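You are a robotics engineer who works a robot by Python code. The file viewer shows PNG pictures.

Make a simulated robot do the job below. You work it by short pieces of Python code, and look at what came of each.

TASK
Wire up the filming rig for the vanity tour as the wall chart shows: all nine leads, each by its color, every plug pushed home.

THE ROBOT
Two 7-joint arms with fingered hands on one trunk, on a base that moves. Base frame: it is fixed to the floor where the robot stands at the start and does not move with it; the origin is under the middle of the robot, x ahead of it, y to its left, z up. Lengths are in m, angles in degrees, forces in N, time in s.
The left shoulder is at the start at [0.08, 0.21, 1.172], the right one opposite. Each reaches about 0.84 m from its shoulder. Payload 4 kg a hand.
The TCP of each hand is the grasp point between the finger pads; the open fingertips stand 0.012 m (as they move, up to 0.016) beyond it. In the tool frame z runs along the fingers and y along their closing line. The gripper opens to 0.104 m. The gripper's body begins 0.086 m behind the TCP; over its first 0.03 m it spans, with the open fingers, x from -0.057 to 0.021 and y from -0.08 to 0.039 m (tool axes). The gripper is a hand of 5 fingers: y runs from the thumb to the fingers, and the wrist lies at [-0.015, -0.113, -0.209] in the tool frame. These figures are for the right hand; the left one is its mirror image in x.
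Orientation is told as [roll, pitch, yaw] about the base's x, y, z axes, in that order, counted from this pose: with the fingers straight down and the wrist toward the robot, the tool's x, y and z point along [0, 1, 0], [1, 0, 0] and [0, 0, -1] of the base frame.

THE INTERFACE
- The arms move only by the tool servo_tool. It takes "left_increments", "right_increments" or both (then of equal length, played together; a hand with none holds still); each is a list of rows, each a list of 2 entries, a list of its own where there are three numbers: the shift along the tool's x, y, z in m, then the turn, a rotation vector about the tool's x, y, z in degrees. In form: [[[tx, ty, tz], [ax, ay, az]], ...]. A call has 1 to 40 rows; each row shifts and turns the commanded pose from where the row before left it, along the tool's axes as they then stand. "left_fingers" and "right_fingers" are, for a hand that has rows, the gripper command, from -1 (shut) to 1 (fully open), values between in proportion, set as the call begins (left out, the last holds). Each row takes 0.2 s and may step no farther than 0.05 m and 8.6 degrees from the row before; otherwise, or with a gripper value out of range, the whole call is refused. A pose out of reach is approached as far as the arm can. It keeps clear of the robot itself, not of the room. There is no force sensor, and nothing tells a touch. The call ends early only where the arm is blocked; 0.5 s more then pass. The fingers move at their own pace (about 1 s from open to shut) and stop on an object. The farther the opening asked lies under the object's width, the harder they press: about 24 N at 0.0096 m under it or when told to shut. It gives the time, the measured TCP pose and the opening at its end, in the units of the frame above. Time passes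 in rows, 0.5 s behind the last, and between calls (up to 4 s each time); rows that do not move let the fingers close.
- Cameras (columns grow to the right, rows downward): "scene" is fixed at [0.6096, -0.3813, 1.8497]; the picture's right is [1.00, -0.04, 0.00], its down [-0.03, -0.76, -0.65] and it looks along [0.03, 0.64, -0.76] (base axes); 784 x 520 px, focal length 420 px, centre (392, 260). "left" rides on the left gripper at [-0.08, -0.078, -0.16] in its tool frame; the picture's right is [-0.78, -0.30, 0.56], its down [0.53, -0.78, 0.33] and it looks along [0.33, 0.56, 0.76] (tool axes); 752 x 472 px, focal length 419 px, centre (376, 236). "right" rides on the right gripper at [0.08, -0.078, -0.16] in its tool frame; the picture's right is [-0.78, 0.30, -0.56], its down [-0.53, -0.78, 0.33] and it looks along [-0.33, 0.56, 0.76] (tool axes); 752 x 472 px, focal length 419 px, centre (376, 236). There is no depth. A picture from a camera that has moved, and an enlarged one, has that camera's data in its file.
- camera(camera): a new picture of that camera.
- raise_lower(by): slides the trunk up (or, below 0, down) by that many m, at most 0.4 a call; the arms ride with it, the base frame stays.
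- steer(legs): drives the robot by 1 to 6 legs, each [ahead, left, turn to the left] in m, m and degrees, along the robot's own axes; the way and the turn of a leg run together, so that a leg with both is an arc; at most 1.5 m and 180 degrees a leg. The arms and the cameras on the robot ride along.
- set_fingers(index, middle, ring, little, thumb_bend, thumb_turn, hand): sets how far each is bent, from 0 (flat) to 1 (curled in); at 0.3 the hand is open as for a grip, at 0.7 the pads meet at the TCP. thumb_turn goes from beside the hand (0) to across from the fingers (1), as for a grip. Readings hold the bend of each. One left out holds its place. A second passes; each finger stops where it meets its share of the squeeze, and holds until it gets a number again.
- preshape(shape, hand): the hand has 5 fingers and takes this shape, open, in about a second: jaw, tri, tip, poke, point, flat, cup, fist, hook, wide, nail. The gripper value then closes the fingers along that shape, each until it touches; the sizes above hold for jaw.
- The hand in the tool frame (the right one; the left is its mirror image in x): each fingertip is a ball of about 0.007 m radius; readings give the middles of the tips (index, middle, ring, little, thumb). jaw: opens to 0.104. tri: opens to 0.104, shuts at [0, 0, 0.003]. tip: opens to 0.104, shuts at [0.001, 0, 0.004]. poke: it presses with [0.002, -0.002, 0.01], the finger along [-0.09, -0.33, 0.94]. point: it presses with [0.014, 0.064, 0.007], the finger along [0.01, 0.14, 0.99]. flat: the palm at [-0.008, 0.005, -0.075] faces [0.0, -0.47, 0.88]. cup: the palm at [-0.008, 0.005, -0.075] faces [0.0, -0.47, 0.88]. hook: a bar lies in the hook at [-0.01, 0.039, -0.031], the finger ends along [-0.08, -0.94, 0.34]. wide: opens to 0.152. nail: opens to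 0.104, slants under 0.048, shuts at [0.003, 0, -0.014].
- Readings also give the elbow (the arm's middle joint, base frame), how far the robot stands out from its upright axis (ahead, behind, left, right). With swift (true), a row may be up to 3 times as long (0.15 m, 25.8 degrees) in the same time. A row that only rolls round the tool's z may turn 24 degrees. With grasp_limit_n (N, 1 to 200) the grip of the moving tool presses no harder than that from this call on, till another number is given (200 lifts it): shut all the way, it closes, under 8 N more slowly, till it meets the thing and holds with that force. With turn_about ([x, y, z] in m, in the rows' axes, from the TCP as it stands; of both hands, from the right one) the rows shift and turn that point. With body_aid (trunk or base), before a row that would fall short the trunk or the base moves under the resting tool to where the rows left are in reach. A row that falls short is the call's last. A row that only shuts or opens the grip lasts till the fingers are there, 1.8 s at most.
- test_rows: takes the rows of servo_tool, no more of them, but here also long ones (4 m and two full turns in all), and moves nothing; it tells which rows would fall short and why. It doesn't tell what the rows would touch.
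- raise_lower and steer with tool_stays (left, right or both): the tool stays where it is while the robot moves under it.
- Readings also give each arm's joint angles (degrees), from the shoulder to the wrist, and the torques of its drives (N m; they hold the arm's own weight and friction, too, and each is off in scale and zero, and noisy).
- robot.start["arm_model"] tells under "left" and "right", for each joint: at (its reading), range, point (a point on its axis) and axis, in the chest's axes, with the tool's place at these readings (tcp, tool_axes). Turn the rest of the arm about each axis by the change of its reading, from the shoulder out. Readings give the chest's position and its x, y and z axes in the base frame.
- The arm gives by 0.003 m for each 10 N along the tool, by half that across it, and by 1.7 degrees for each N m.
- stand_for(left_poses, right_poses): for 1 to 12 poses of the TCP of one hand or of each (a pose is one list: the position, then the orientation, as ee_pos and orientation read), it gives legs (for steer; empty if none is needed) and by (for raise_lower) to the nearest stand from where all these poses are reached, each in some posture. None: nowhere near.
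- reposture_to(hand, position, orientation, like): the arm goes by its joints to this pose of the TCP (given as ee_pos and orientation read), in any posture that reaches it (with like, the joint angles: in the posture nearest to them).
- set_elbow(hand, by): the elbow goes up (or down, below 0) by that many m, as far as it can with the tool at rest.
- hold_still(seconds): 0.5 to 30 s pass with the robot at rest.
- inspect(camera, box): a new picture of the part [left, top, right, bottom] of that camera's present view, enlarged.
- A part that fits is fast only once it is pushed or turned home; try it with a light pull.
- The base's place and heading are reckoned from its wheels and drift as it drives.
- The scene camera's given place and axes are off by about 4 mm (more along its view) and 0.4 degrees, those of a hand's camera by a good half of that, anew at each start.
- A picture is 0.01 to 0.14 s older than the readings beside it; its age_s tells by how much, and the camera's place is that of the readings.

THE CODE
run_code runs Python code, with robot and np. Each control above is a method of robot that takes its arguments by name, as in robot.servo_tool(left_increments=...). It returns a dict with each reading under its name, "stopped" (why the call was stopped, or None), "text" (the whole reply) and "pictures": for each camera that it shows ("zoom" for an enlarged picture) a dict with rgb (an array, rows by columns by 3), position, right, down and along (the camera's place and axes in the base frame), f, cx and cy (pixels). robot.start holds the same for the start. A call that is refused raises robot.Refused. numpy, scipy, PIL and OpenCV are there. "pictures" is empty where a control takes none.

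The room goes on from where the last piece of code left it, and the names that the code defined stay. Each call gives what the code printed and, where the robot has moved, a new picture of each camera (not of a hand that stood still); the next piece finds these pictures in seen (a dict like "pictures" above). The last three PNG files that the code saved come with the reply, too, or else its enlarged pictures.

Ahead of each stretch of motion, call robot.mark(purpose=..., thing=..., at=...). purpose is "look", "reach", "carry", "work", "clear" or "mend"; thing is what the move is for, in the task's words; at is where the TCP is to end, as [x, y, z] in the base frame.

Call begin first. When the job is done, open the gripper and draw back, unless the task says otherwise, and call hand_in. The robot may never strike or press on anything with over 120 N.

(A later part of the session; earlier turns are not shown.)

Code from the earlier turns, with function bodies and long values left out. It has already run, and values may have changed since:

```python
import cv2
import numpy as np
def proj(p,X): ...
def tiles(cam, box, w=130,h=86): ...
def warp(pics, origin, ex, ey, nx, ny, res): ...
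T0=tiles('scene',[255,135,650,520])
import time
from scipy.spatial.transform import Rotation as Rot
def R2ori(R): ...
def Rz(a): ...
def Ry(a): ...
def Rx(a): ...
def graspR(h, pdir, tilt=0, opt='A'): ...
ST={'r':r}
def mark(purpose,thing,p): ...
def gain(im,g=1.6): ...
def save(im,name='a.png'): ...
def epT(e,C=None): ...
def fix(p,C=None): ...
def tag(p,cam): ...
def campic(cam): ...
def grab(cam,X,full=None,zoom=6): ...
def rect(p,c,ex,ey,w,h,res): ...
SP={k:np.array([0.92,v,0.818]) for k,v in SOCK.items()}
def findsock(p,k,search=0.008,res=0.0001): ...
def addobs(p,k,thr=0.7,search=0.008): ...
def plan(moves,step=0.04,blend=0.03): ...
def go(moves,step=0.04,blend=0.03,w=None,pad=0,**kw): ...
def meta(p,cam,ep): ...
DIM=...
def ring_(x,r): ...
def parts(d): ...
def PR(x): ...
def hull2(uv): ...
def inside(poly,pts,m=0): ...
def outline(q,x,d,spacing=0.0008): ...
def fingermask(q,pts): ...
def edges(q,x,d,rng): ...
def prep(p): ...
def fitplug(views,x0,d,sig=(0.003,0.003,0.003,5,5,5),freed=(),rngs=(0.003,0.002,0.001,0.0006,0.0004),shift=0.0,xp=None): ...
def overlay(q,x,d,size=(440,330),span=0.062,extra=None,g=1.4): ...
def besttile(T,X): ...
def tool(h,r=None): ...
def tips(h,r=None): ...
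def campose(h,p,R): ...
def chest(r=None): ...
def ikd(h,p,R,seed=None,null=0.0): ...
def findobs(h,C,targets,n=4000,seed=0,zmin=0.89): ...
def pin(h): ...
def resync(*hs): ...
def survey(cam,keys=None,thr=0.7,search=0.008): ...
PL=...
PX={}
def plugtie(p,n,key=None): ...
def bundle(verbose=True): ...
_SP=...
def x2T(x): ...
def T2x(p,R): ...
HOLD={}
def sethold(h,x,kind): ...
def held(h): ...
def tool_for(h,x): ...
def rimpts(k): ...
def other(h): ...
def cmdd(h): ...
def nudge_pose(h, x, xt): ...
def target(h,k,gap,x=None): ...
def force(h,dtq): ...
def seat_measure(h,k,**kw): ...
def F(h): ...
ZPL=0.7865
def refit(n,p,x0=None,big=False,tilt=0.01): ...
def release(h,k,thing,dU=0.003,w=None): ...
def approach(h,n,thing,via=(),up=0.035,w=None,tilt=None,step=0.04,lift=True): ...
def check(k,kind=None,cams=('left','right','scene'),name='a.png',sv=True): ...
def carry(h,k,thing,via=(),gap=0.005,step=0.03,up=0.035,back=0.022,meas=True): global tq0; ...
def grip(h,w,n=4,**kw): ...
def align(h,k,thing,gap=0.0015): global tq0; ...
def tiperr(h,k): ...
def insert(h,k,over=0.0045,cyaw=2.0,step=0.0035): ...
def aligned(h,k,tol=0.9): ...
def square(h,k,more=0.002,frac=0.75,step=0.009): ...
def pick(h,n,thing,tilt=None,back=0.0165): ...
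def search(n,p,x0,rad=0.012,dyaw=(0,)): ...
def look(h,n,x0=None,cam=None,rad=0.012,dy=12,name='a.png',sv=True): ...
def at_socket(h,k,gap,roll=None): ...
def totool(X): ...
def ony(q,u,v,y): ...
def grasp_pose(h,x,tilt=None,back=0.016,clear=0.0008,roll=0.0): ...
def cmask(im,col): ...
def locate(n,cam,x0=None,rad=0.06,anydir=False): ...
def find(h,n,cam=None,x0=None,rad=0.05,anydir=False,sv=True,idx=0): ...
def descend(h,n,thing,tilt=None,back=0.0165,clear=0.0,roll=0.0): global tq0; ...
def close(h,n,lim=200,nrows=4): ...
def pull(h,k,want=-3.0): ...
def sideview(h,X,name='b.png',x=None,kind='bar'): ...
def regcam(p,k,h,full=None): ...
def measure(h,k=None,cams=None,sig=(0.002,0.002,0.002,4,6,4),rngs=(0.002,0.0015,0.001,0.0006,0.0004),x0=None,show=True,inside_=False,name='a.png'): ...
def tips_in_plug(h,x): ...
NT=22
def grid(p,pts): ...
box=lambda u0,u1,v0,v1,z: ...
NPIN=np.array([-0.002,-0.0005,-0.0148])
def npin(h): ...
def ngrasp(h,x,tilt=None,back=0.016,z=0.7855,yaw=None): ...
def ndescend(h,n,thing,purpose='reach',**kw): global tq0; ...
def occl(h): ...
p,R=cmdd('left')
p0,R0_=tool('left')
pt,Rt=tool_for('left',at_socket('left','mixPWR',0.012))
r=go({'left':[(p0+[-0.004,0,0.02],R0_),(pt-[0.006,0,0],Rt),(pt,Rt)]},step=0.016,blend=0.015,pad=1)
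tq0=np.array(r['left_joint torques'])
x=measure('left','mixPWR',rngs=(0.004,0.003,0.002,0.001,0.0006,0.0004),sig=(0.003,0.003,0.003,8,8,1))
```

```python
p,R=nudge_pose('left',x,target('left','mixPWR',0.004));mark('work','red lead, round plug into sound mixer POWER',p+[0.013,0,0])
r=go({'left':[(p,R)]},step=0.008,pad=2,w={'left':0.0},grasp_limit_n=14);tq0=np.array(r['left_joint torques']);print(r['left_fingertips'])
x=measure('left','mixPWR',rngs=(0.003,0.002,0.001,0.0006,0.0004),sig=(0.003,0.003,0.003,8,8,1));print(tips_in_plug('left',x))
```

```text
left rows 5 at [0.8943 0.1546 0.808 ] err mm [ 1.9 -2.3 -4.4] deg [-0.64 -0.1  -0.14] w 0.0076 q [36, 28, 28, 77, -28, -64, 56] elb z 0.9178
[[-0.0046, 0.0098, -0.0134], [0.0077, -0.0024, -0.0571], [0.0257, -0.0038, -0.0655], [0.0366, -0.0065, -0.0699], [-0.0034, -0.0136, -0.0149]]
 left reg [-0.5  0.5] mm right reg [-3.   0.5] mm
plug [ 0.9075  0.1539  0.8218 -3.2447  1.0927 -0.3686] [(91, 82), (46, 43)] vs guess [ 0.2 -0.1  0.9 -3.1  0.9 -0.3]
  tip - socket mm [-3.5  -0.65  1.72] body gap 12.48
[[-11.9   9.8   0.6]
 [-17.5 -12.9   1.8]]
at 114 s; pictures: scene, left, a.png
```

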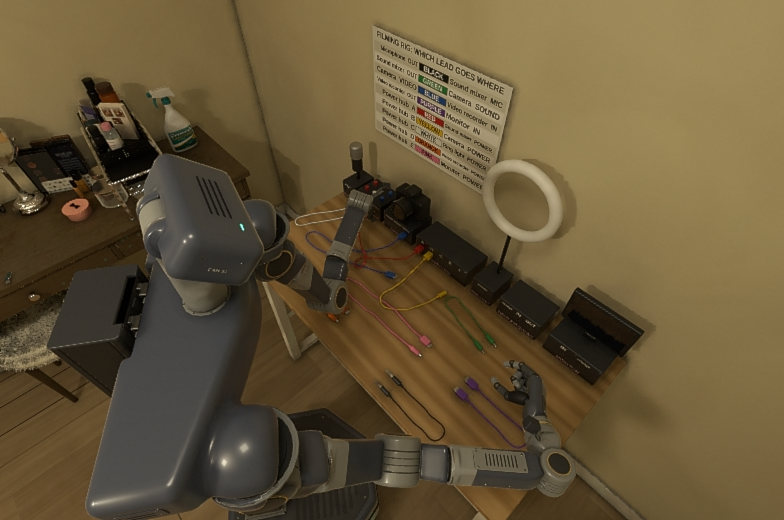

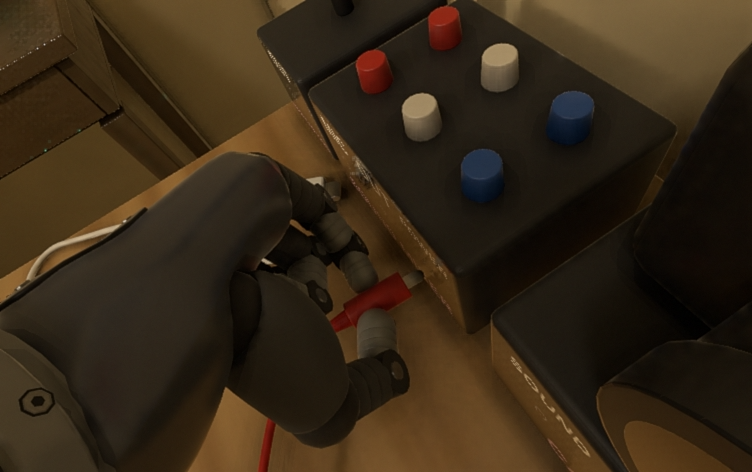

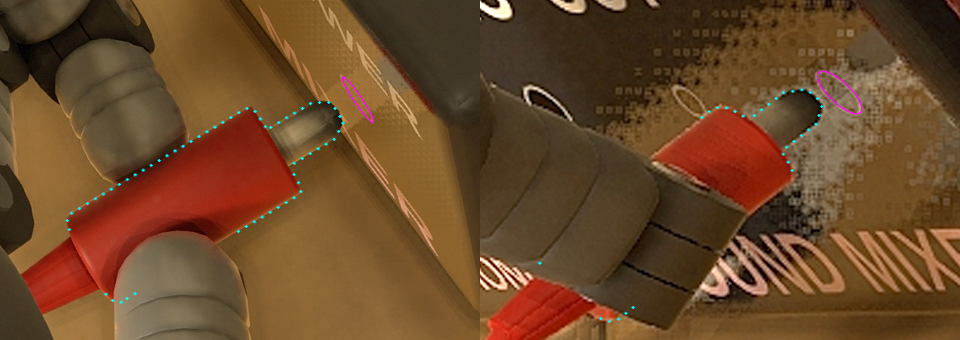

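```python
x=align('left','mixPWR','red lead, round plug into sound mixer POWER',gap=0.001)
if aligned('left','mixPWR',0.9):
    a=nudge_pose('left',x,target('left','mixPWR',0.0005));b=nudge_pose('left',x,target('left','mixPWR',-0.0035))
    r=go({'left':[a,b]},step=0.003,blend=0.0005,pad=1);print('F',F('left'),r['left_fingertips'])
    x=measure('left','mixPWR',inside_=True,name='b.png');print(tips_in_plug('left',x))
```

```text
left rows 2 at [0.8953 0.154  0.8091] err mm [ 0.7 -2.3 -2. ] deg [-0.55 -0.12 -0.19] w 0.0076 q [35, 29, 27, 76, -32, -65, 60] elb z 0.9251
 left reg None mm right reg [-3.1  0.4] mm
plug [ 0.9088  0.1547  0.82   -0.2631 -0.5376 -2.5493] [(90, 81), (43, 23)] vs guess [ 0.1  0.6 -2.6 -0.2 -0.5 -2.3]
  tip - socket mm [-2.15  0.59 -0.31] body gap 11.15
left rows 5 at [0.898  0.1558 0.8081] err mm [-2.4  0.2 -3.1] deg [-0.53 -0.1  -0.35] w 0.0072 q [35, 30, 27, 75, -32, -64, 61] elb z 0.924
F [ 2.9 -0.7  0.1] [[-0.0027, 0.0104, -0.0144], [0.0077, -0.0024, -0.0571], [0.0257, -0.0038, -0.0655], [0.0366, -0.0065, -0.0699], [-0.0028, -0.013, -0.0162]]
 left reg [0.2 0.1] mm right reg [-2.9  0.4] mm
plug [ 0.9129  0.1545  0.8203 -1.3158 -0.7904 -2.2742] [(76, 73), (29, 26)] vs guess [ 1.5 -1.9  1.2 -1.2 -0.8  0.3]
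  tip - socket mm [ 1.93  0.31 -0.05] body gap 7.07
[[-15.8  11.6   2.4]
 [-19.7 -11.5   3.4]]
at 116 s; pictures: scene, left, a.png, b.png
```

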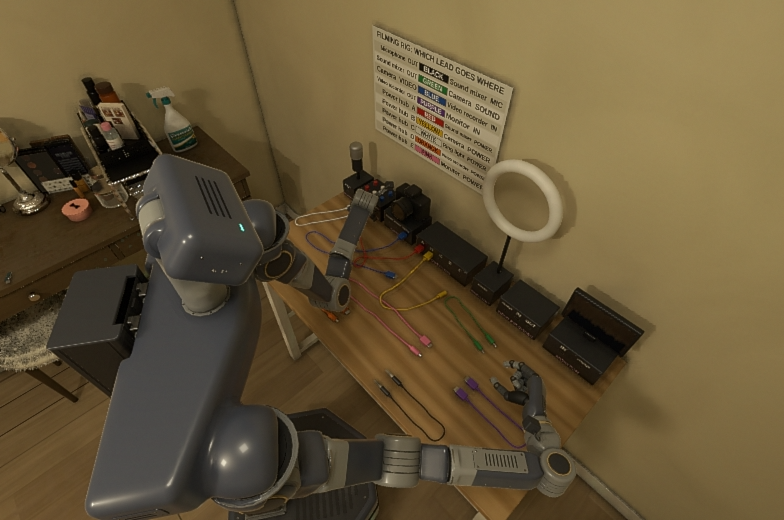

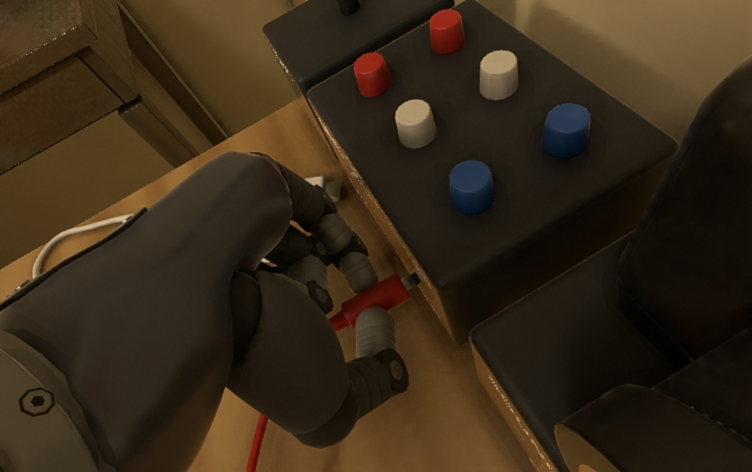

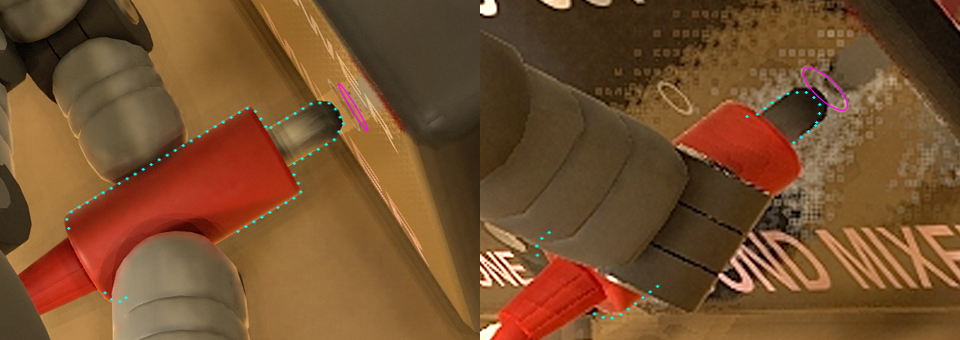

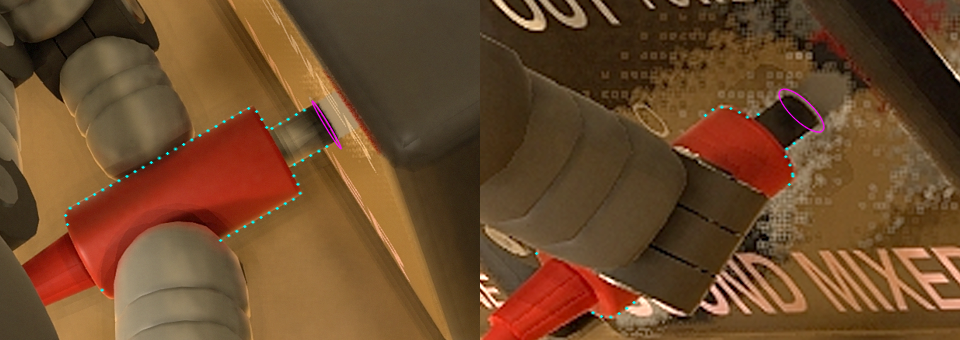

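```python
def push(h,k,d,frac=0.75,step=0.003):
    x=ST['x'];xt=x.copy();xt[0]+=d;xt[3:5]=x[3:5]*(1-frac);g=max(0,SP[k][0]-x[0])
    xt[1]=SP[k][1]-np.sin(np.radians(xt[3]))*g;xt[2]=SP[k][2]-np.sin(np.radians(xt[4]))*g
    r=go({h:[nudge_pose(h,x,xt)]},step=step,pad=1);print('F',F(h),r[h+'_fingertips'][0],r[h+'_fingertips'][4])
    x0=xt.copy();x0[0]=min(x[0]+d*0.6,SP[k][0])
    x=measure(h,k,x0=x0,sig=(0.003,0.001,0.001,4,4,3),inside_=True,rngs=(0.004,0.003,0.002,0.001,0.0006,0.0004),name='b.png');print(tips_in_plug(h,x).tolist());return x
x=push('left','mixPWR',0.005)
```

```text
left rows 5 at [0.9021 0.1542 0.8077] err mm [-3.4 -0.6 -3.3] deg [-0.3  -0.05  0.06] w 0.0075 q [34, 30, 27, 74, -34, -64, 63] elb z 0.9258
F [ 6.4 -1.4  0.3] [-0.0027, 0.0104, -0.0144] [-0.0018, -0.0123, -0.0166]
 left reg None mm right reg [-0.8 -0.5] mm
plug [ 0.9154  0.1549  0.8198 -1.2093 -1.4671 -2.6022] [(71, 66), (22, 11)] vs guess [-0.5  0.8 -0.5 -0.9 -1.3 -0.3]
  tip - socket mm [ 4.44  0.65 -0.67] body gap 4.55
[[-14.6, 9.7, 2.4], [-19.0, -12.7, 3.1]]
at 118 s; pictures: scene, b.png
```

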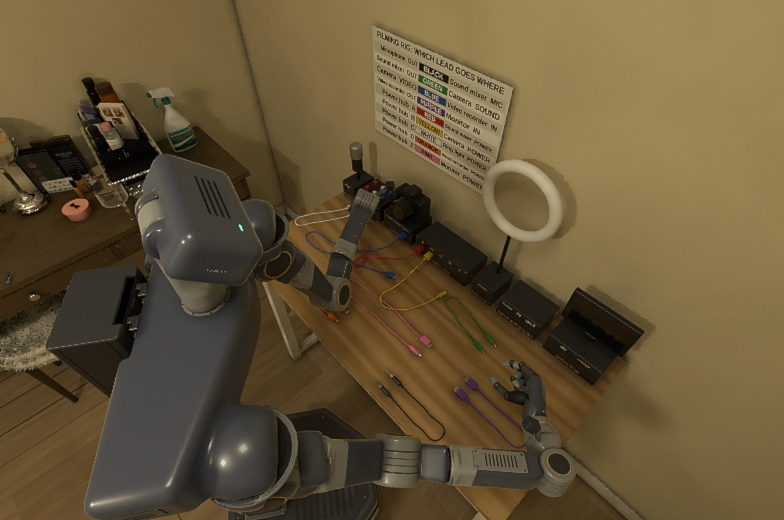

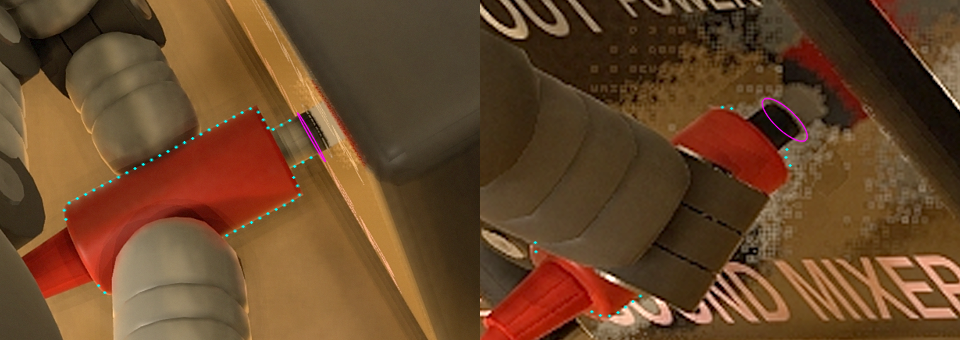

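```python
p,R=cmdd('left');r=go({'left':[(p+[0.005,0,0],R)]},step=0.003,pad=1);print('F',F('left'),r['left_fingertips'])
x=measure('left','mixPWR',x0=np.r_[0.918,0.154,0.8203,0,0,0],sig=(0.003,0.001,0.001,4,4,3),inside_=True,rngs=(0.004,0.003,0.002,0.001,0.0006,0.0004),name='b.png');print(tips_in_plug('left',x).tolist())
```

```text
left rows 5 at [0.9054 0.1555 0.8079] err mm [-5.   0.7 -3.1] deg [-0.48  0.07  0.26] w 0.0069 q [35, 31, 27, 72, -34, -64, 63] elb z 0.9261
F [11.6 -1.6 -0.1] [[-0.0027, 0.0104, -0.0144], [0.0077, -0.0024, -0.0571], [0.0257, -0.0038, -0.0655], [0.0366, -0.0065, -0.0699], [-0.001, -0.0121, -0.0169]]
 left reg [ 0.  -0.3] mm right reg [-0.9  3.4] mm
plug [ 0.9162  0.1548  0.82   -3.4458  0.9217 -3.236 ] [(69, 59), (20, 17)] vs guess [-1.8  0.8 -0.3 -3.4  0.9 -3.2]
  tip - socket mm [ 5.18  0.29 -0.08] body gap 3.8
[[-12.4, 10.6, 3.0], [-16.6, -11.7, 3.8]]
at 119 s; pictures: scene, b.png
```

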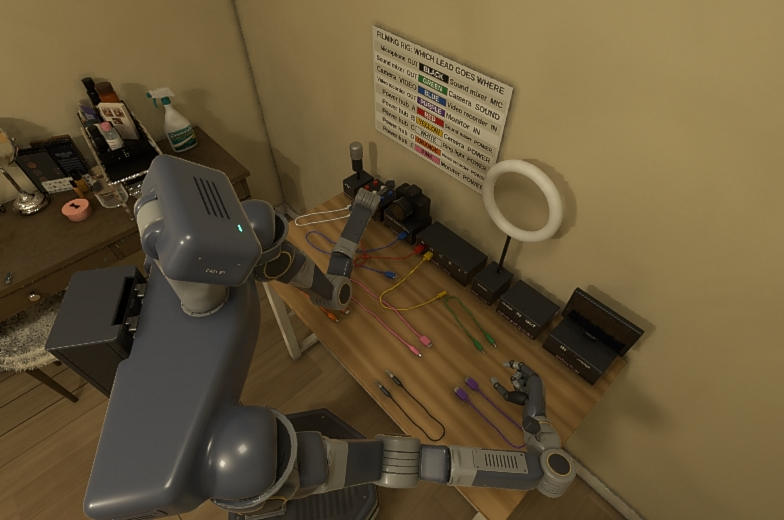

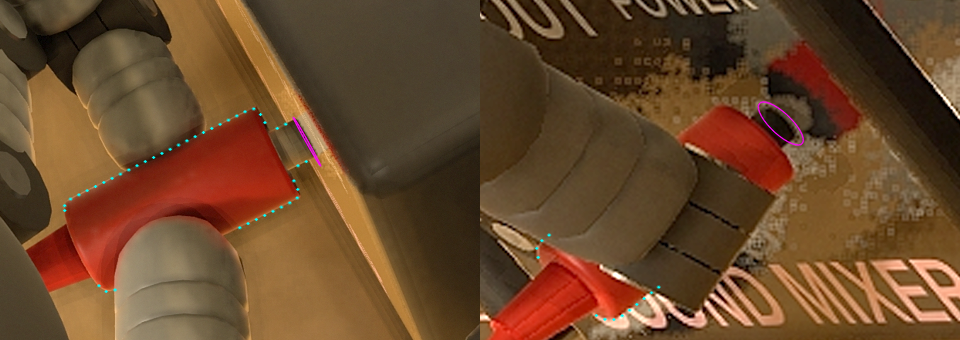

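```python
p,R=cmdd('left');r=grip('left',0.0,2,grasp_limit_n=200);print('F',F('left'))
r=go({'left':[(p+[0.0035,0,0],Rz(1.5)@R)]},step=0.003,pad=1);print('F',F('left'),r['left_fingertips'])
x=measure('left','mixPWR',x0=np.r_[0.919,0.154,0.8203,0,0,0],sig=(0.003,0.001,0.001,4,4,3),inside_=True,rngs=(0.004,0.003,0.002,0.001,0.0006,0.0004),name='b.png');print(tips_in_plug('left',x).tolist())
```

```text
left width 0.0068 tips [[0.9079, 0.1653, 0.8213], [0.9041, 0.1445, 0.8227]] None
F [ 9.1 -2.1 -0.3]
left rows 6 at [0.9099 0.1551 0.8067] err mm [-4.   0.2 -4.3] deg [-0.36  0.25  0.26] w 0.0063 q [34, 32, 27, 71, -36, -65, 66] elb z 0.9292
F [11.4 -1.4 -0.2] [[-0.0028, 0.0087, -0.0139], [0.0077, -0.0024, -0.0571], [0.0257, -0.0038, -0.0655], [0.0366, -0.0065, -0.0699], [-0.0033, -0.0118, -0.015]]
 left reg None mm right reg [-0.9  3.4] mm
plug [ 0.9193  0.1531  0.8204 -1.8431  0.6371 -4.2715] [(62, 40), (31, 27)] vs guess [ 0.3 -0.9  0.1 -1.8  0.6 -4.3]
  tip - socket mm [ 8.3  -1.26  0.22] body gap 0.7
[[-10.8, 10.6, 1.2], [-12.4, -9.9, 1.1]]
at 121 s; pictures: scene, left, b.png
```

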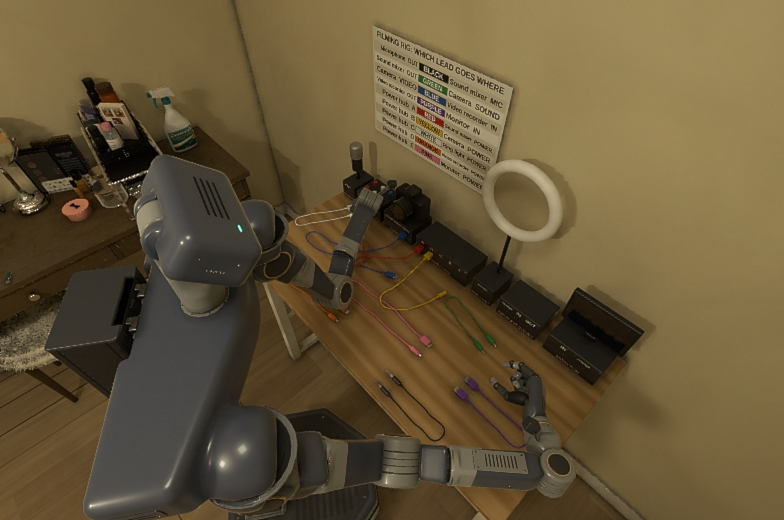

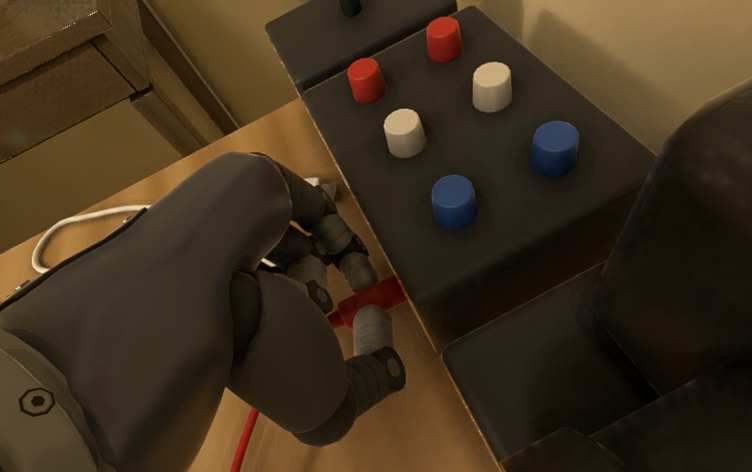

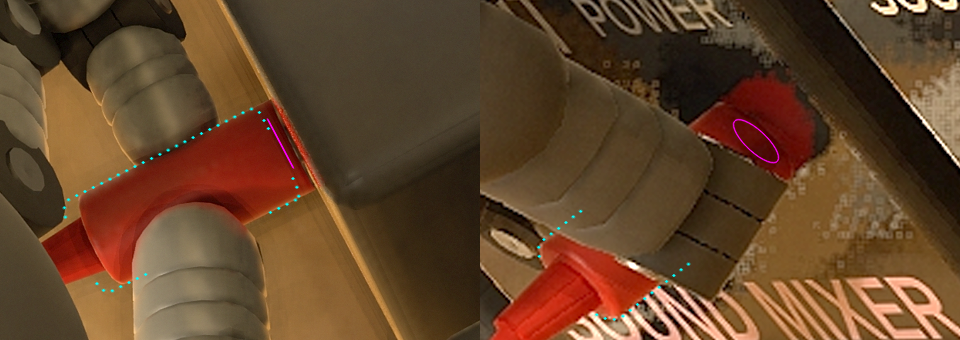

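```python
def pull2(h,want=-3.0,k=1.7):
    p,R=cmdd(h);f=F(h)[0];d=float(np.clip((f-want)/k,2,12))*0.001
    r=go({h:[(p-[d,0,0],R)]},step=0.005,pad=1);print('pull F',F(h));return F(h)[0]
f=pull2('left')
check('mixPWR',cams=('right',),name='b.png')
if f<-1.5:
    r=release('left','mixPWR','red lead, round plug',dU=0.002,w=0.023)
    p,R=cmdd('left');r=go({'left':[(p+[-0.012,0,0.025],R),(p+[-0.06,-0.01,0.07],R)]},step=0.03)
    check('mixPWR',cams=('left','right'))
```

```text
left rows 5 at [0.9073 0.154  0.8077] err mm [ 1.7 -0.9 -3.3] deg [-0.38  0.05 -0.04] w 0.006 q [34, 31, 27, 72, -35, -65, 65] elb z 0.927
pull F [ 0.2 -2.7  1. ]
mixPWR gap mm -0.05 angles [-0.4  0.5 -0.2] [(82, 57)]
at 123 s; pictures: scene, b.png
```

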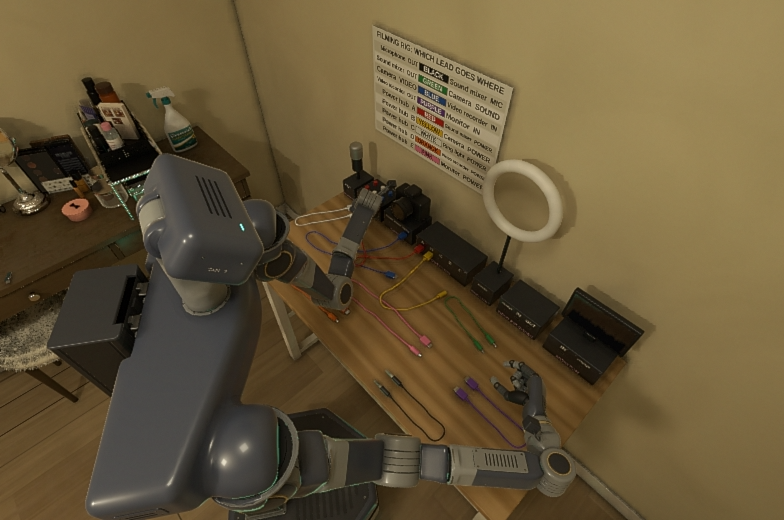

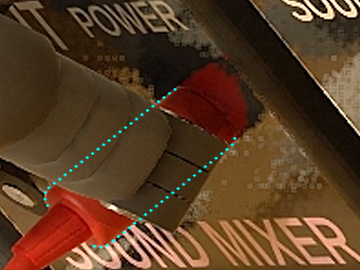

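```python
p,R=cmdd('left');r=go({'left':[(p-[0.0022,0,0],R)]},step=0.005,pad=1);print(F('left'))
check('mixPWR',cams=('right',),name='b.png')
if F('left')[0]<-1.5:
    r=release('left','mixPWR','red lead, round plug',dU=0.0025,w=0.023)
    p,R=cmdd('left');r=go({'left':[(p+[-0.012,0,0.025],R),(p+[-0.07,-0.03,0.08],R)]},step=0.03)
    check('mixPWR',cams=('left','right'))
```

```text
left rows 1 at [0.906  0.1546 0.807 ] err mm [ 2.7 -0.2 -4. ] deg [-0.38  0.05 -0.14] w 0.0059 q [34, 31, 27, 73, -35, -65, 65] elb z 0.9298
[-1.6 -1.2  0.4]
mixPWR gap mm -0.26 angles [-0.1  0.6  1.2] [(82, 61)]
left rows 1 at [0.9063 0.1545 0.8078] err mm [ 0.5 -0.3 -3.2] deg [-0.36  0.25 -0.14] w 0.0228 q [34, 31, 27, 72, -35, -65, 65] elb z 0.9262
left rows 7 at [0.8354 0.1241 0.8875] err mm [-0.4 -0.7 -3.5] deg [-0.19  0.03 -0.04] w 0.0227 q [29, 24, 27, 99, -32, -83, 58] elb z 0.911
mixPWR gap mm -0.08 angles [ 1.1  1.9 -2.4] [(71, 71), (79, 78)]
at 126 s; pictures: scene, left, b.png, a.png
```

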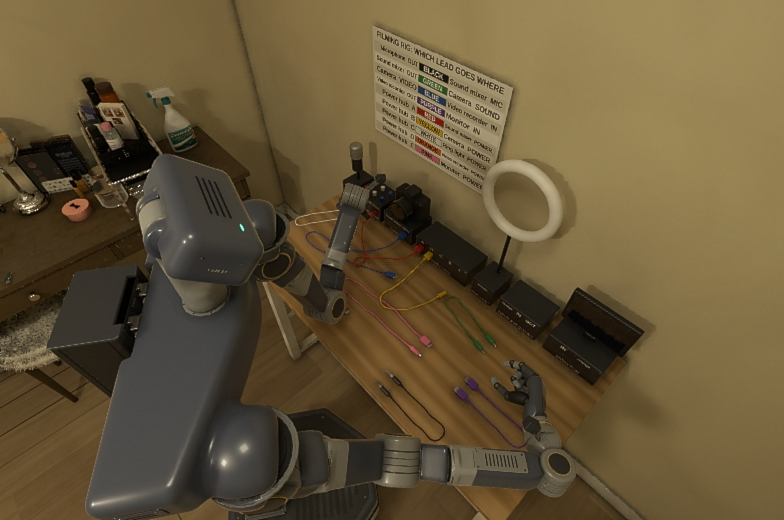

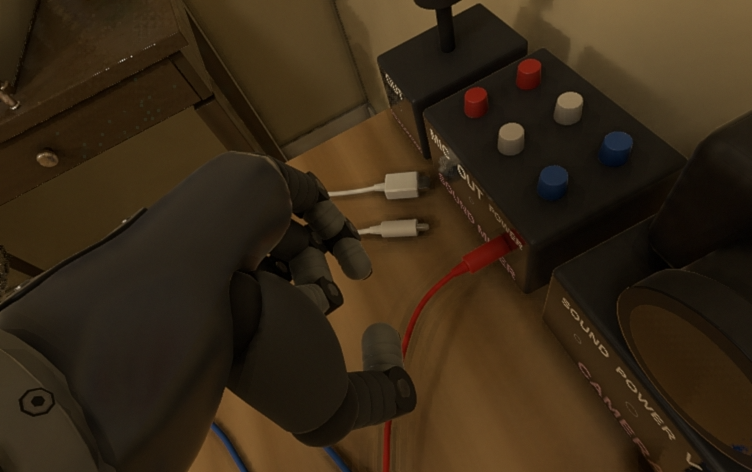

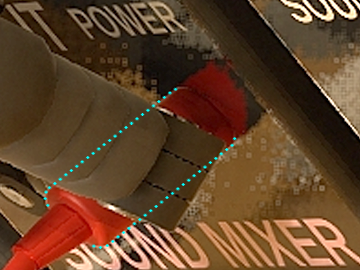

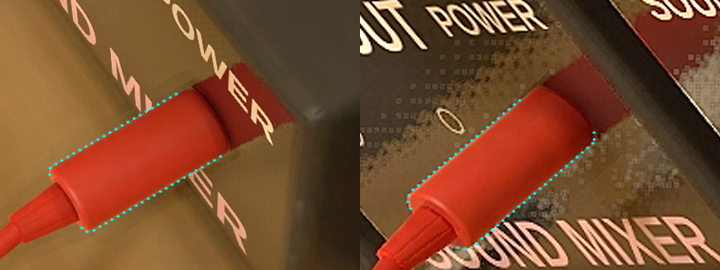

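```python
FRES=0.00025
def feat(im):
    g=cv2.GaussianBlur(im.astype(np.float32).mean(2),(0,0),1.0);o=cv2.morphologyEx(g,cv2.MORPH_OPEN,np.ones((15,15),np.uint8))
    return cv2.GaussianBlur(np.clip((g-o)/(o+12),0,0.9),(0,0),1.0)
FC=np.array([0.92,-0.18,0.818]);REFIM=rect([tag(p,'scene') for p in T0],FC,[0,-1,0],[0,0,-1],1.1,0.07,FRES);REF=feat(REFIM)
def regface(p,k,rng=0.004,hw=0.04):
    # camera position error from the lettering and rims on the fronts
    q=fix(p);i0=int(round((FC[1]-SP[k][1])/FRES));nw=int(hw/FRES);nh=int(0.029/FRES);cy,cx=REF.shape[0]//2,REF.shape[1]//2
    T=REF[cy-nh:cy+nh+1,max(0,cx+i0-nw):cx+i0+nw+1];c=FC-[0,i0*FRES,0];m=int(rng/FRES);mz=int(0.0015/FRES)
    q=dict(q,rgb=p['rgb']);best=[]
    def ev(dU):
        if 0.92-(q['position'][0]+dU)<0.0015:return(-1,dU,0,0)
        qq=dict(q,position=q['position']+[dU,0,0]);nx=T.shape[1]+2*m;ny=T.shape[0]+2*mz
        im=warp([qq],c+[0,FRES*(nx//2),FRES*(ny//2)],[0,-1,0],[0,0,-1],nx,ny,FRES);val=cv2.erode((im.sum(2)>0).astype(np.uint8),np.ones((9,9),np.uint8))
        s=cv2.matchTemplate(feat(im)*val,T,cv2.TM_CCOEFF_NORMED);j,i=np.unravel_index(s.argmax(),s.shape)
        di=(s[j,i-1]-s[j,i+1])/(2*(s[j,i-1]-2*s[j,i]+s[j,i+1])) if 0<i<s.shape[1]-1 else 0
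        return(float(s.max()),dU,(i+di-m)*FRES,(j-mz)*FRES)
    dist=0.92-q['position'][0];st=float(np.clip(dist/0.17*0.0015,0.00008,0.001))
    best=max(ev(d) for d in np.arange(-rng,rng+1e-9,st));best=max(ev(d) for d in best[1]+np.linspace(-st,st,7))
    return np.array(best[1:]),best[0]
t0=time.time()
for q in ST['qq'][:1]:
    p=dict(q);Dm,o=epT(p['ep']);print('grazing test: cam U',q['position'][0])
for cam,k in(('left','mixOUT'),('left','camSND'),('right','mixOUT'),('right','camPWR')):
    p=grab(cam,SP[k],None,4.4 if cam=='left' else 6);d,sc=regface(p,k,0.005);off,s2,_=findsock(p,k,0.014);q=fix(p)
    print(cam,k,(d*1000).round(2),round(sc,2),'img shift',((proj(dict(q,position=q['position']+d),SP[k])-proj(q,SP[k]))).round(1),'rim',(proj(q,SP[k]+off)-proj(q,SP[k])).round(1),round(s2,2),round(time.time()-t0,1))
def topmap(cams=('scene',),name='top.png'):
    T=[fix(tag(p,'scene')) for p in tiles('scene',[255,190,560,470],196,130)]
    im=warp(T,np.array([0.95,0.36,ZPL]),np.array([0,-1.,0]),np.array([-1.,0,0]),1400,620,0.0008).copy()
    for v in np.arange(-0.7,0.31,0.1): cv2.putText(im,'%.1f'%v,(int((0.36-v)/0.0008)-12,612),0,0.45,(255,255,255),1);cv2.line(im,(int((0.36-v)/0.0008),590),(int((0.36-v)/0.0008),598),(255,255,255),1)
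    for u in np.arange(0.5,0.95,0.1): cv2.putText(im,'-%.1f'%u,(0,int((0.95-u)/0.0008)+4),0,0.45,(255,255,255),1)
    save(gain(im,1.2),name)
topmap()
```

```text
grazing test: cam U 0.9202370508780645
left mixOUT [-0.61 -0.47  0.75] 0.82 img shift [ 2.1 -1.2] rim [1.3 0.4] 0.96 4.3
left camSND [-0.17 -0.02 -0.5 ] 0.78 img shift [ 1.7 -1.9] rim [2.3 1.3] 0.96 7.9
right mixOUT [ 2.67  0.22 -1.25] 0.83 img shift [-8.9  2.1] rim [-9.9  1.9] 0.9 10.5
right camPWR [ 2.67  0.69 -1.  ] 0.8 img shift [-7.7  2.9] rim [-8.9  2.3] 0.84 14.5
at 126 s; pictures: top.png
```

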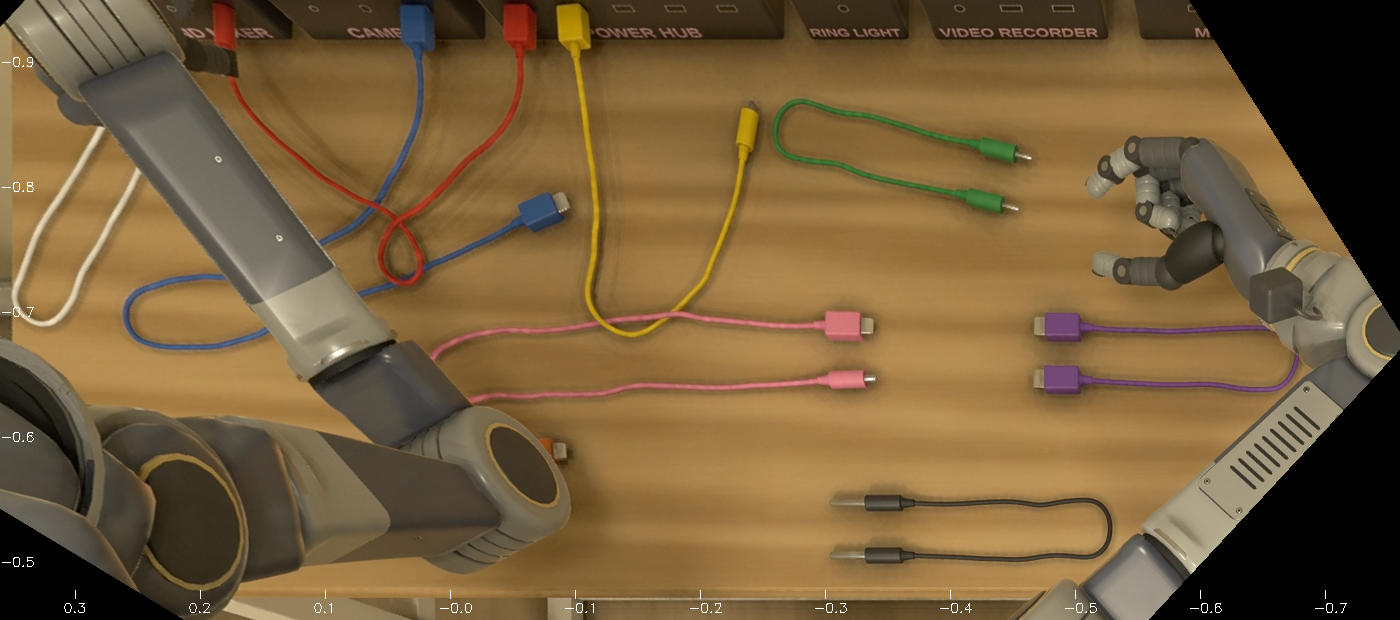

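```python
def measure(h,k=None,cams=None,sig=(0.002,0.002,0.002,4,6,4),rngs=(0.002,0.0015,0.001,0.0006,0.0004),x0=None,show=True,inside_=False,name='a.png'):
    x0=held(h) if x0 is None else x0;kind=HOLD[h][2];d=dict(DIM[kind]);vs=[];msg=''
    for c in cams or(h,other(h)):
        full=campic(c);p=grab(c,x0[:3]+PR(x0)@[(d['tl']-d['L'])/2+0.005,0,0],full,(3.6 if kind=='big' else 4.4) if c==h else 6)
        if p is None:continue
        p['occ']=occl(h)
        if k:
            q=fix(p);g=grab(c,SP[k],full,4.0 if c==h else 6);duv=None;how='none'
            if g is not None:
                qg=fix(g);off,sc,_=(None,0,0) if inside_ else findsock(g,k,0.004 if c==h else 0.014)
                if sc>0.8:duv=(proj(qg,SP[k]+off)-proj(qg,SP[k]))/qg['f'];how='rim %.2f'%sc
                else:
                    dd,sc=regface(g,k,0.004 if c==h else 0.006);how='face %.2f'%sc
                    if sc>0.4:duv=(proj(dict(qg,position=qg['position']+dd),SP[k])-proj(qg,SP[k]))/qg['f']
            if duv is not None:p['cx']+=duv[0]*p['f'];p['cy']+=duv[1]*p['f']
            msg+=' %s reg %s mm (%s)'%(c,None if duv is None else (duv*np.linalg.norm(SP[k]-q['position'])*1000).round(1),how)
            if inside_: p['occ']=p['occ']+[SP[k]+np.array([[a,b,cc] for a in(-0.0003,0.035) for b in(-0.009,0.009) for cc in(-0.004,0.004)])]
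        vs.append(p)
    x,_,info,qq=fitplug(vs,x0,d,sig=sig,rngs=rngs,shift=0.00008)
    sethold(h,x,kind);ST['x']=x;ST['qq']=qq;ST['info']=info
    s=msg+'\nplug '+str(x.round(4))+' '+str(info)+' vs guess '+str(np.r_[(x-x0)[:3]*1000,(x-x0)[3:]].round(1))
    if k:
        tip=x[:3]+PR(x)@[d['tl'],0,0];s+='\n  tip - socket mm '+str(((tip-SP[k])*1000).round(2))+' body gap '+str(round((SP[k][0]-x[0])*1000,2))
    print(s)
    if show: save(np.hstack([overlay(q,x,d,(480,340),0.08 if kind=='big' else 0.062,[rimpts(k)] if k else None,1.7) for q in qq]),name)
    return x
def chain(h,wps,seed=None,n=6):
    p,R=tool(h) if seed is None else seed[1:];q=ST['r'][h+'_joint angles'] if seed is None else seed[0]
    for p1,R1 in wps:
        p1=np.array(p1,float)
        for t in np.linspace(0,1,n+1)[1:]:
            q,e,el,wr=ikd(h,p+(p1-p)*t,Rot.from_rotvec(t*Rot.from_matrix(R1@R.T).as_rotvec()).as_matrix()@R,q)
        print(p1.round(3),q.round(0),round(e,4),'elb',el.round(2),'wr',wr.round(2));p,R=p1,R1
    return q,p,R
im=look('left','green2',cam='scene',rad=0.004,dy=4,sv=False)
pg,Rg=ngrasp('left',PX['green2'])
Rins=Rx(-28)@graspR('left',0,NT)
_=chain('left',[([0.76,-0.15,0.92],graspR('left',-55,NT)),(pg+[0,0,0.04],Rg),(pg,Rg),([0.76,-0.38,0.95],graspR('left',-90,45)),([0.74,-0.33,1.19],graspR('left',-50,80)),([0.70,0.10,1.19],graspR('left',-10,85)),([0.62,0.22,1.05],graspR('left',0,70)),([0.7,0.24,0.92],Rx(-15)@graspR('left',0,40)),([0.89,0.194,0.81],Rins)])
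print(campose('left',np.zeros(3),Rins)['position'],Rins[:,1]);save(im)
```

```text
green2 scene [   0.7863   -0.4418 -104.4577] [(116, 101)] shift [0.4 0.2] -0.1
[ 0.76 -0.15  0.92] [  6.   4.  11. 128. -17. -92.  51.] 0.0 elb [ 0.41 -0.08  0.89] wr [ 0.61 -0.14  1.11]
[ 0.79  -0.43   0.811] [ -5.  20.  -1.  84.   2. -62.  32.] 0.0 elb [ 0.48 -0.13  0.91] wr [ 0.7  -0.31  1.  ]
[ 0.79  -0.43   0.771] [ -5.  19.  -1.  78.   2. -55.  31.] 0.0001 elb [ 0.47 -0.13  0.9 ] wr [ 0.7  -0.31  0.96]
[ 0.76 -0.38  0.95] [ -3.  12.   5. 114.  10. -71.  48.] 0.0 elb [ 0.44 -0.11  0.9 ] wr [ 0.65 -0.22  1.09]
[ 0.74 -0.33  1.19] [-21.  28.  -3. 134. -43. -86.  97.] 0.0 elb [ 0.49 -0.18  0.92] wr [ 0.52 -0.24  1.21]
[0.7  0.1  1.19] [ 44.  23.  50. 147.  29. -89.  64.] 0.0156 elb [ 0.52 -0.07  0.91] wr [0.48 0.03 1.19]
[0.62 0.22 1.05] [ 53.  -2.  67. 132.  50. -71.  43.] 0.0 elb [ 0.4  -0.11  0.9 ] wr [0.42 0.11 1.11]
[0.7  0.24 0.92] [ 50.  22.  52. 112.   4. -89.  37.] 0.0 elb [ 0.51 -0.07  0.91] wr [0.55 0.17 1.09]
[0.89  0.194 0.81 ] [ 47.  45.  39.  62. -21. -78.  53.] 0.0 elb [ 0.61 -0.04  0.97] wr [0.8  0.18 1.03]
[0.0157 0.0148 0.1941] [ 0.      0.8829 -0.4695]
at 126 s; pictures: a.png
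```

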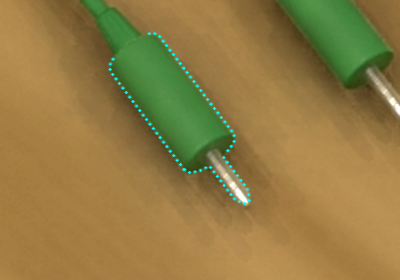

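```python
G=lambda pd,t,roll=0: Rz(pd)@Rx(roll)@graspR('left',0,t)
lift=[(pg+[0,0,0.04],Rg),([0.785,-0.39,0.95],G(-95,42)),([0.80,-0.35,1.13],G(-80,68)),([0.81,-0.28,1.22],G(-68,80)),([0.825,-0.08,1.23],G(-48,80)),([0.83,0.115,1.22],G(-25,78))]
lay=[([0.83,0.118,1.18],G(-25,78)),([0.745,0.14,1.08],G(-25,68)),([0.72,0.2,0.99],G(-20,52,-10)),([0.76,0.245,0.91],G(-15,38,-20)),([0.84,0.21,0.83],G(-5,24,-28)),([0.88,0.194,0.81],Rins)]
_=chain('left',[([0.76,-0.15,0.92],graspR('left',-55,NT)),(pg+[0,0,0.04],Rg),(pg,Rg)]+lift+lay)
```

```text
[ 0.76 -0.15  0.92] [  6.   4.  11. 128. -17. -92.  51.] 0.0 elb [ 0.41 -0.08  0.89] wr [ 0.61 -0.14  1.11]
[ 0.79  -0.43   0.811] [ -5.  20.  -1.  84.   2. -62.  32.] 0.0 elb [ 0.48 -0.13  0.91] wr [ 0.7  -0.31  1.  ]
[ 0.79  -0.43   0.771] [ -5.  19.  -1.  78.   2. -55.  31.] 0.0001 elb [ 0.47 -0.13  0.9 ] wr [ 0.7  -0.31  0.96]
[ 0.79  -0.43   0.811] [ -5.  20.  -1.  84.   2. -62.  32.] 0.0001 elb [ 0.48 -0.13  0.91] wr [ 0.7  -0.31  1.  ]
[ 0.785 -0.39   0.95 ] [ -1.  19.   6. 107.  14. -74.  39.] 0.0 elb [ 0.48 -0.13  0.9 ] wr [ 0.69 -0.23  1.1 ]
[ 0.8  -0.35  1.13] [  0.  30.  13. 121.  17. -81.  61.] 0.0 elb [ 0.52 -0.16  0.92] wr [ 0.65 -0.17  1.19]
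[ 0.81 -0.28  1.22] [  4.  39.  17. 128.  14. -88.  70.] 0.0 elb [ 0.56 -0.17  0.95] wr [ 0.63 -0.13  1.24]
[ 0.825 -0.08   1.23 ] [  26.   46.   31.  131.   22. -100.   61.] 0.0 elb [ 0.61 -0.11  0.97] wr [ 0.6  -0.    1.25]
[0.83  0.115 1.22 ] [ 45.  50.  37. 121.  18. -95.  51.] 0.0 elb [ 0.63 -0.05  0.99] wr [0.59 0.1  1.25]
[0.83  0.118 1.18 ] [ 42.  41.  42. 121.  23. -88.  49.] 0.0001 elb [ 0.6  -0.06  0.96] wr [0.59 0.1  1.21]
[0.745 0.14  1.08 ] [ 48.  22.  53. 127.  39. -91.  36.] 0.0 elb [ 0.51 -0.07  0.91] wr [0.52 0.12 1.14]
[0.72 0.2  0.99] [ 58.  26.  49. 115.  25. -99.  28.] 0.0 elb [ 0.52 -0.04  0.92] wr [0.53 0.17 1.12]
[0.76  0.245 0.91 ] [ 61.  34.  40.  94.   6. -94.  27.] 0.0 elb [ 0.55 -0.02  0.94] wr [0.61 0.23 1.1 ]
[0.84 0.21 0.83] [ 53.  39.  34.  73. -11. -86.  45.] 0.0 elb [ 0.58 -0.03  0.95] wr [0.74 0.21 1.05]
[0.88  0.194 0.81 ] [ 50.  42.  32.  64. -16. -80.  55.] 0.0002 elb [ 0.59 -0.04  0.96] wr [0.79 0.18 1.03]
at 126 s; pictures: none, as the robot has not moved
```

```python
def napproach(h,n,thing,via=(),up=0.035,w=0.023,step=0.04,lift=False,**kw):
    pg,Rg=ngrasp(h,PX[n],**kw);p,R=tool(h);resync(h)
    wp=([(p+[-0.012,0,0.028],R),(p+[-0.04,0,0.06],R)] if lift else [])+list(via)+[(pg+[0,0,up+0.035],Rg),(pg+[0,0,up],Rg)]
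    mark('reach',thing,pg);return go({h:wp},w={h:w},step=step,blend=0.03)
r=napproach('left','green2','green lead, first plug',via=[([0.78,-0.15,0.89],graspR('left',-55,NT))],step=0.045)
p=grab('left',PX['green1'][:3],None,4);x1,info,q,d=search('green1',p,PX['green1'],0.006,(-4,0,4))
x1,d,info,qq=fitplug([p],x1,d,sig=(0.002,0.002,0.0002,3,0.1,0.1),freed=('L','W','tl','tw','c'),rngs=(0.001,0.0006,0.0004));print(x1,d,info)
save(np.hstack([look('left','green2',rad=0.006,dy=4,sv=False),overlay(qq[0],x1,d,(400,280),0.06)]))
```

```text
left rows 16 at [ 0.7908 -0.4311  0.8065] err mm [ 0.9 -1.   0.5] deg [-0.12 -0.07 -0.11] w 0.0227 q [-5, 20, -1, 84, 2, -61, 31] elb z 0.9079
[   0.8274   -0.4509    0.7865 -107.1781   -0.0038    0.0014] {'L': np.float64(0.02805734308046183), 'W': np.float64(0.01293972883568306), 'r': 0.0008, 'tl': np.float64(0.012313530048591603), 'tw': np.float64(0.002212423839609384), 'c': np.float64(0.0018642235579665895), 'cl': 0.002} [(117, 91)]
green2 left [   0.7872   -0.4405 -104.3699] [(91, 84)] shift [0.9 1.4] 0.1
at 130 s; pictures: scene, left, a.png
```

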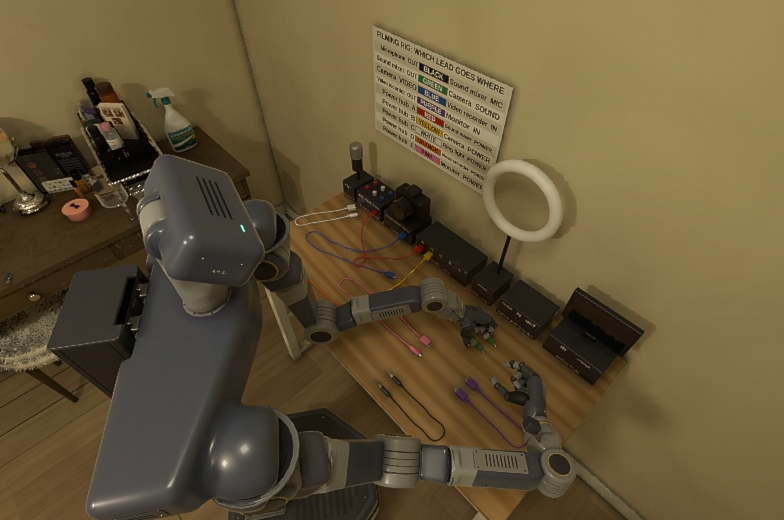

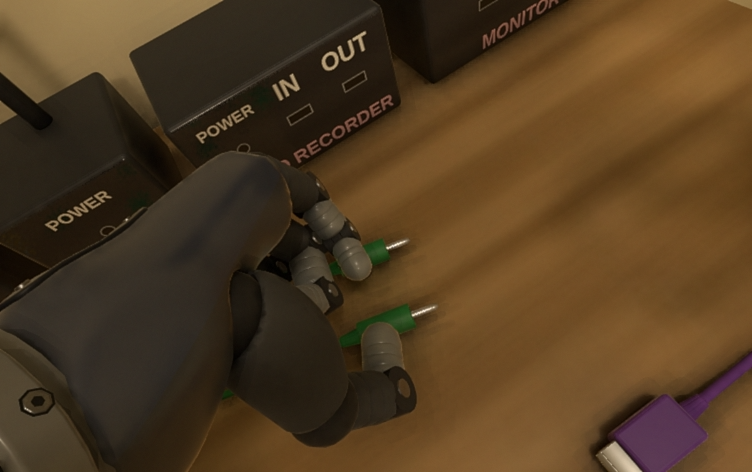

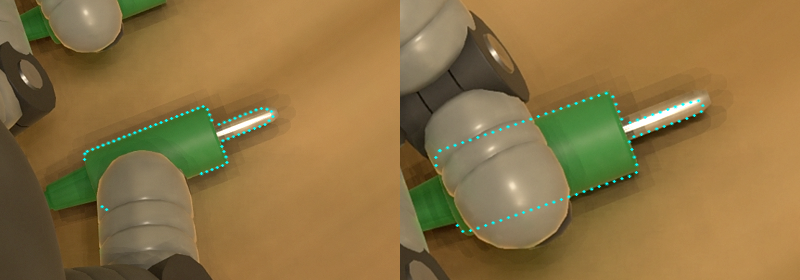

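```python
DIM['jack'].update(tl=0.014,c=0.001,cl=0.0015)
survey('left',['recIN','recOUT'])
def nclose(h,n,dz=None,lim=6):
    p,R=cmdd(h);tz=tips(h)[[0,4],2].mean()
    if dz is None: dz=float(np.clip(tz-0.7883,0.0005,0.003))
    r=go({h:[(p-[0,0,dz],R)]},w={h:0.0},pad=4,grasp_limit_n=lim);print(r[h+'_fingertips'][0],r[h+'_fingertips'][4],'F',F(h))
    sethold(h,PX[n],PL[n][0])
    x=measure(h,None,cams=(h,),rngs=(0.004,0.003,0.002,0.001,0.0006,0.0004),sig=(0.003,0.003,0.002,8,2,1),name='g.png');print(tips_in_plug(h,x).tolist());return x
r=ndescend('left','green2','green lead, first plug',back=0.0175)
x=nclose('left','green2')
```

```text
left [('recIN', [1.24, 0.59], 0.93), ('recOUT', [1.43, 0.64], 0.92)]
left rows 5 at [ 0.7889 -0.4265  0.774 ] err mm [-2.1  0.7  3. ] deg [-0.17 -0.27  0.01] w 0.0227 q [-5, 18, -1, 80, 3, -55, 30] elb z 0.9042
tips [[0.8065, -0.4292, 0.7877], [0.7698, -0.4184, 0.7892]] F [ 1.6 -1.4 -5.8] [[-0.0035, 0.0178, -0.0132], [0.0078, -0.0039, -0.0473], [0.0254, -0.0067, -0.0555], [0.0361, -0.0087, -0.0607], [-0.0028, -0.0205, -0.0153]]
left rows 1 at [ 0.7906 -0.4269  0.773 ] err mm [-0.5  0.3  2.5] deg [-0.07 -0.29  0.01] w 0.008 q [-5, 18, -1, 80, 3, -55, 30] elb z 0.9042
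[-0.0036, 0.0099, -0.0144] [-0.0029, -0.0128, -0.0161] F [-0.7 -0.6 -3.3]

plug [   0.7855   -0.4407    0.7868 -104.9867   -1.2066   -0.1875] [(102, 95)] vs guess [-1.7 -0.2  0.3 -0.6 -1.2 -0.2]
[[-16.8, 11.1, 0.7], [-17.9, -11.6, 1.8]]
at 133 s; pictures: scene, left, g.png
```

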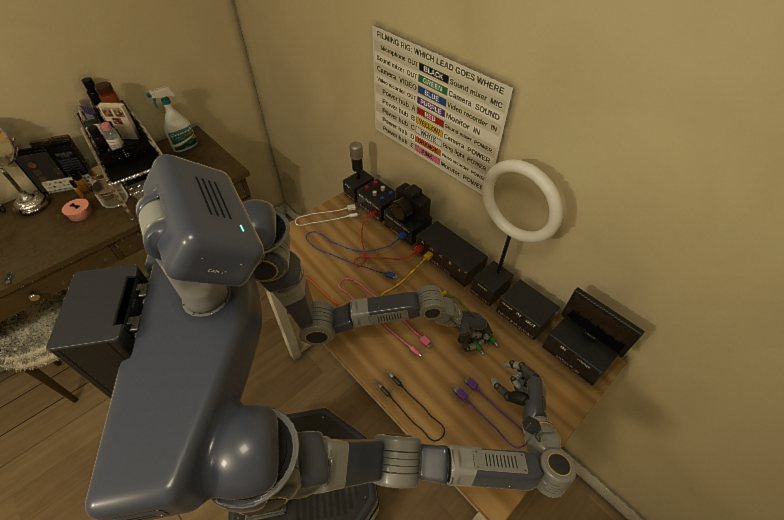

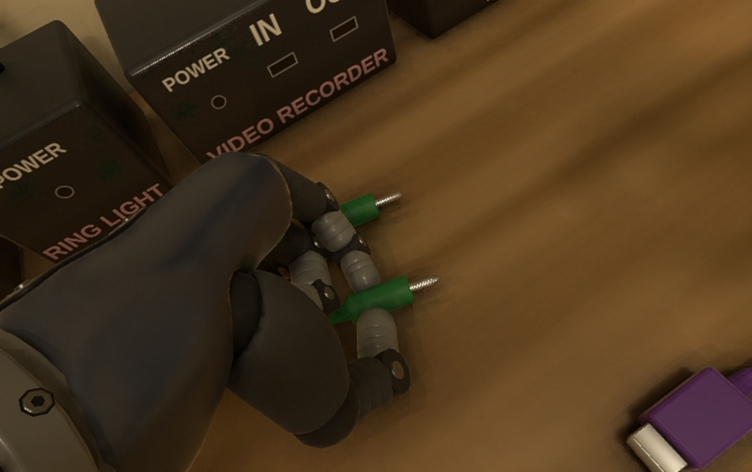

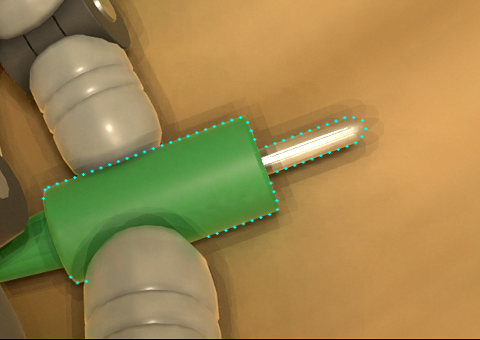

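```python
DIM['jack'].update(tl=0.0135)
p,R=cmdd('left');mark('carry','green lead, first plug to sound mixer OUT',[0.89,0.194,0.81])
r=go({'left':[(p+[0,0,0.035],R),([0.787,-0.41,0.87],G(-100,30))]},step=0.025,w={'left':0.0},grasp_limit_n=11)
x=measure('left',None,cams=('left',),rngs=(0.003,0.002,0.001,0.0006,0.0004),sig=(0.003,0.003,0.002,8,4,1),name='g.png');print(tips_in_plug('left',x).tolist())
if r['left_width']>0.005 and ST['info'][0][1]>0.75*ST['info'][0][0]:
    r=go({'left':lift[1:]},step=0.035,blend=0.08,pad=3)
    x=measure('left',None,cams=('left',),rngs=(0.003,0.002,0.001,0.0006,0.0004),sig=(0.003,0.003,0.002,8,4,1),name='g.png');print(tips_in_plug('left',x).tolist())
```

```text
left rows 7 at [ 0.7875 -0.4105  0.8734] err mm [ 0.5 -0.5  3.4] deg [ 0.12  0.08 -0.06] w 0.0059 q [-3, 19, 2, 96, 7, -69, 34] elb z 0.9033

plug [  0.7818  -0.4232   0.8899 -98.5157   8.5388  -0.4653] [(97, 42)] vs guess [-2.2 -0.6  0.8  2.2  1.8  0. ]
[[-15.8, 14.5, -0.9], [-18.1, -8.8, 0.7]]
at 135 s; pictures: scene, left, g.png
```

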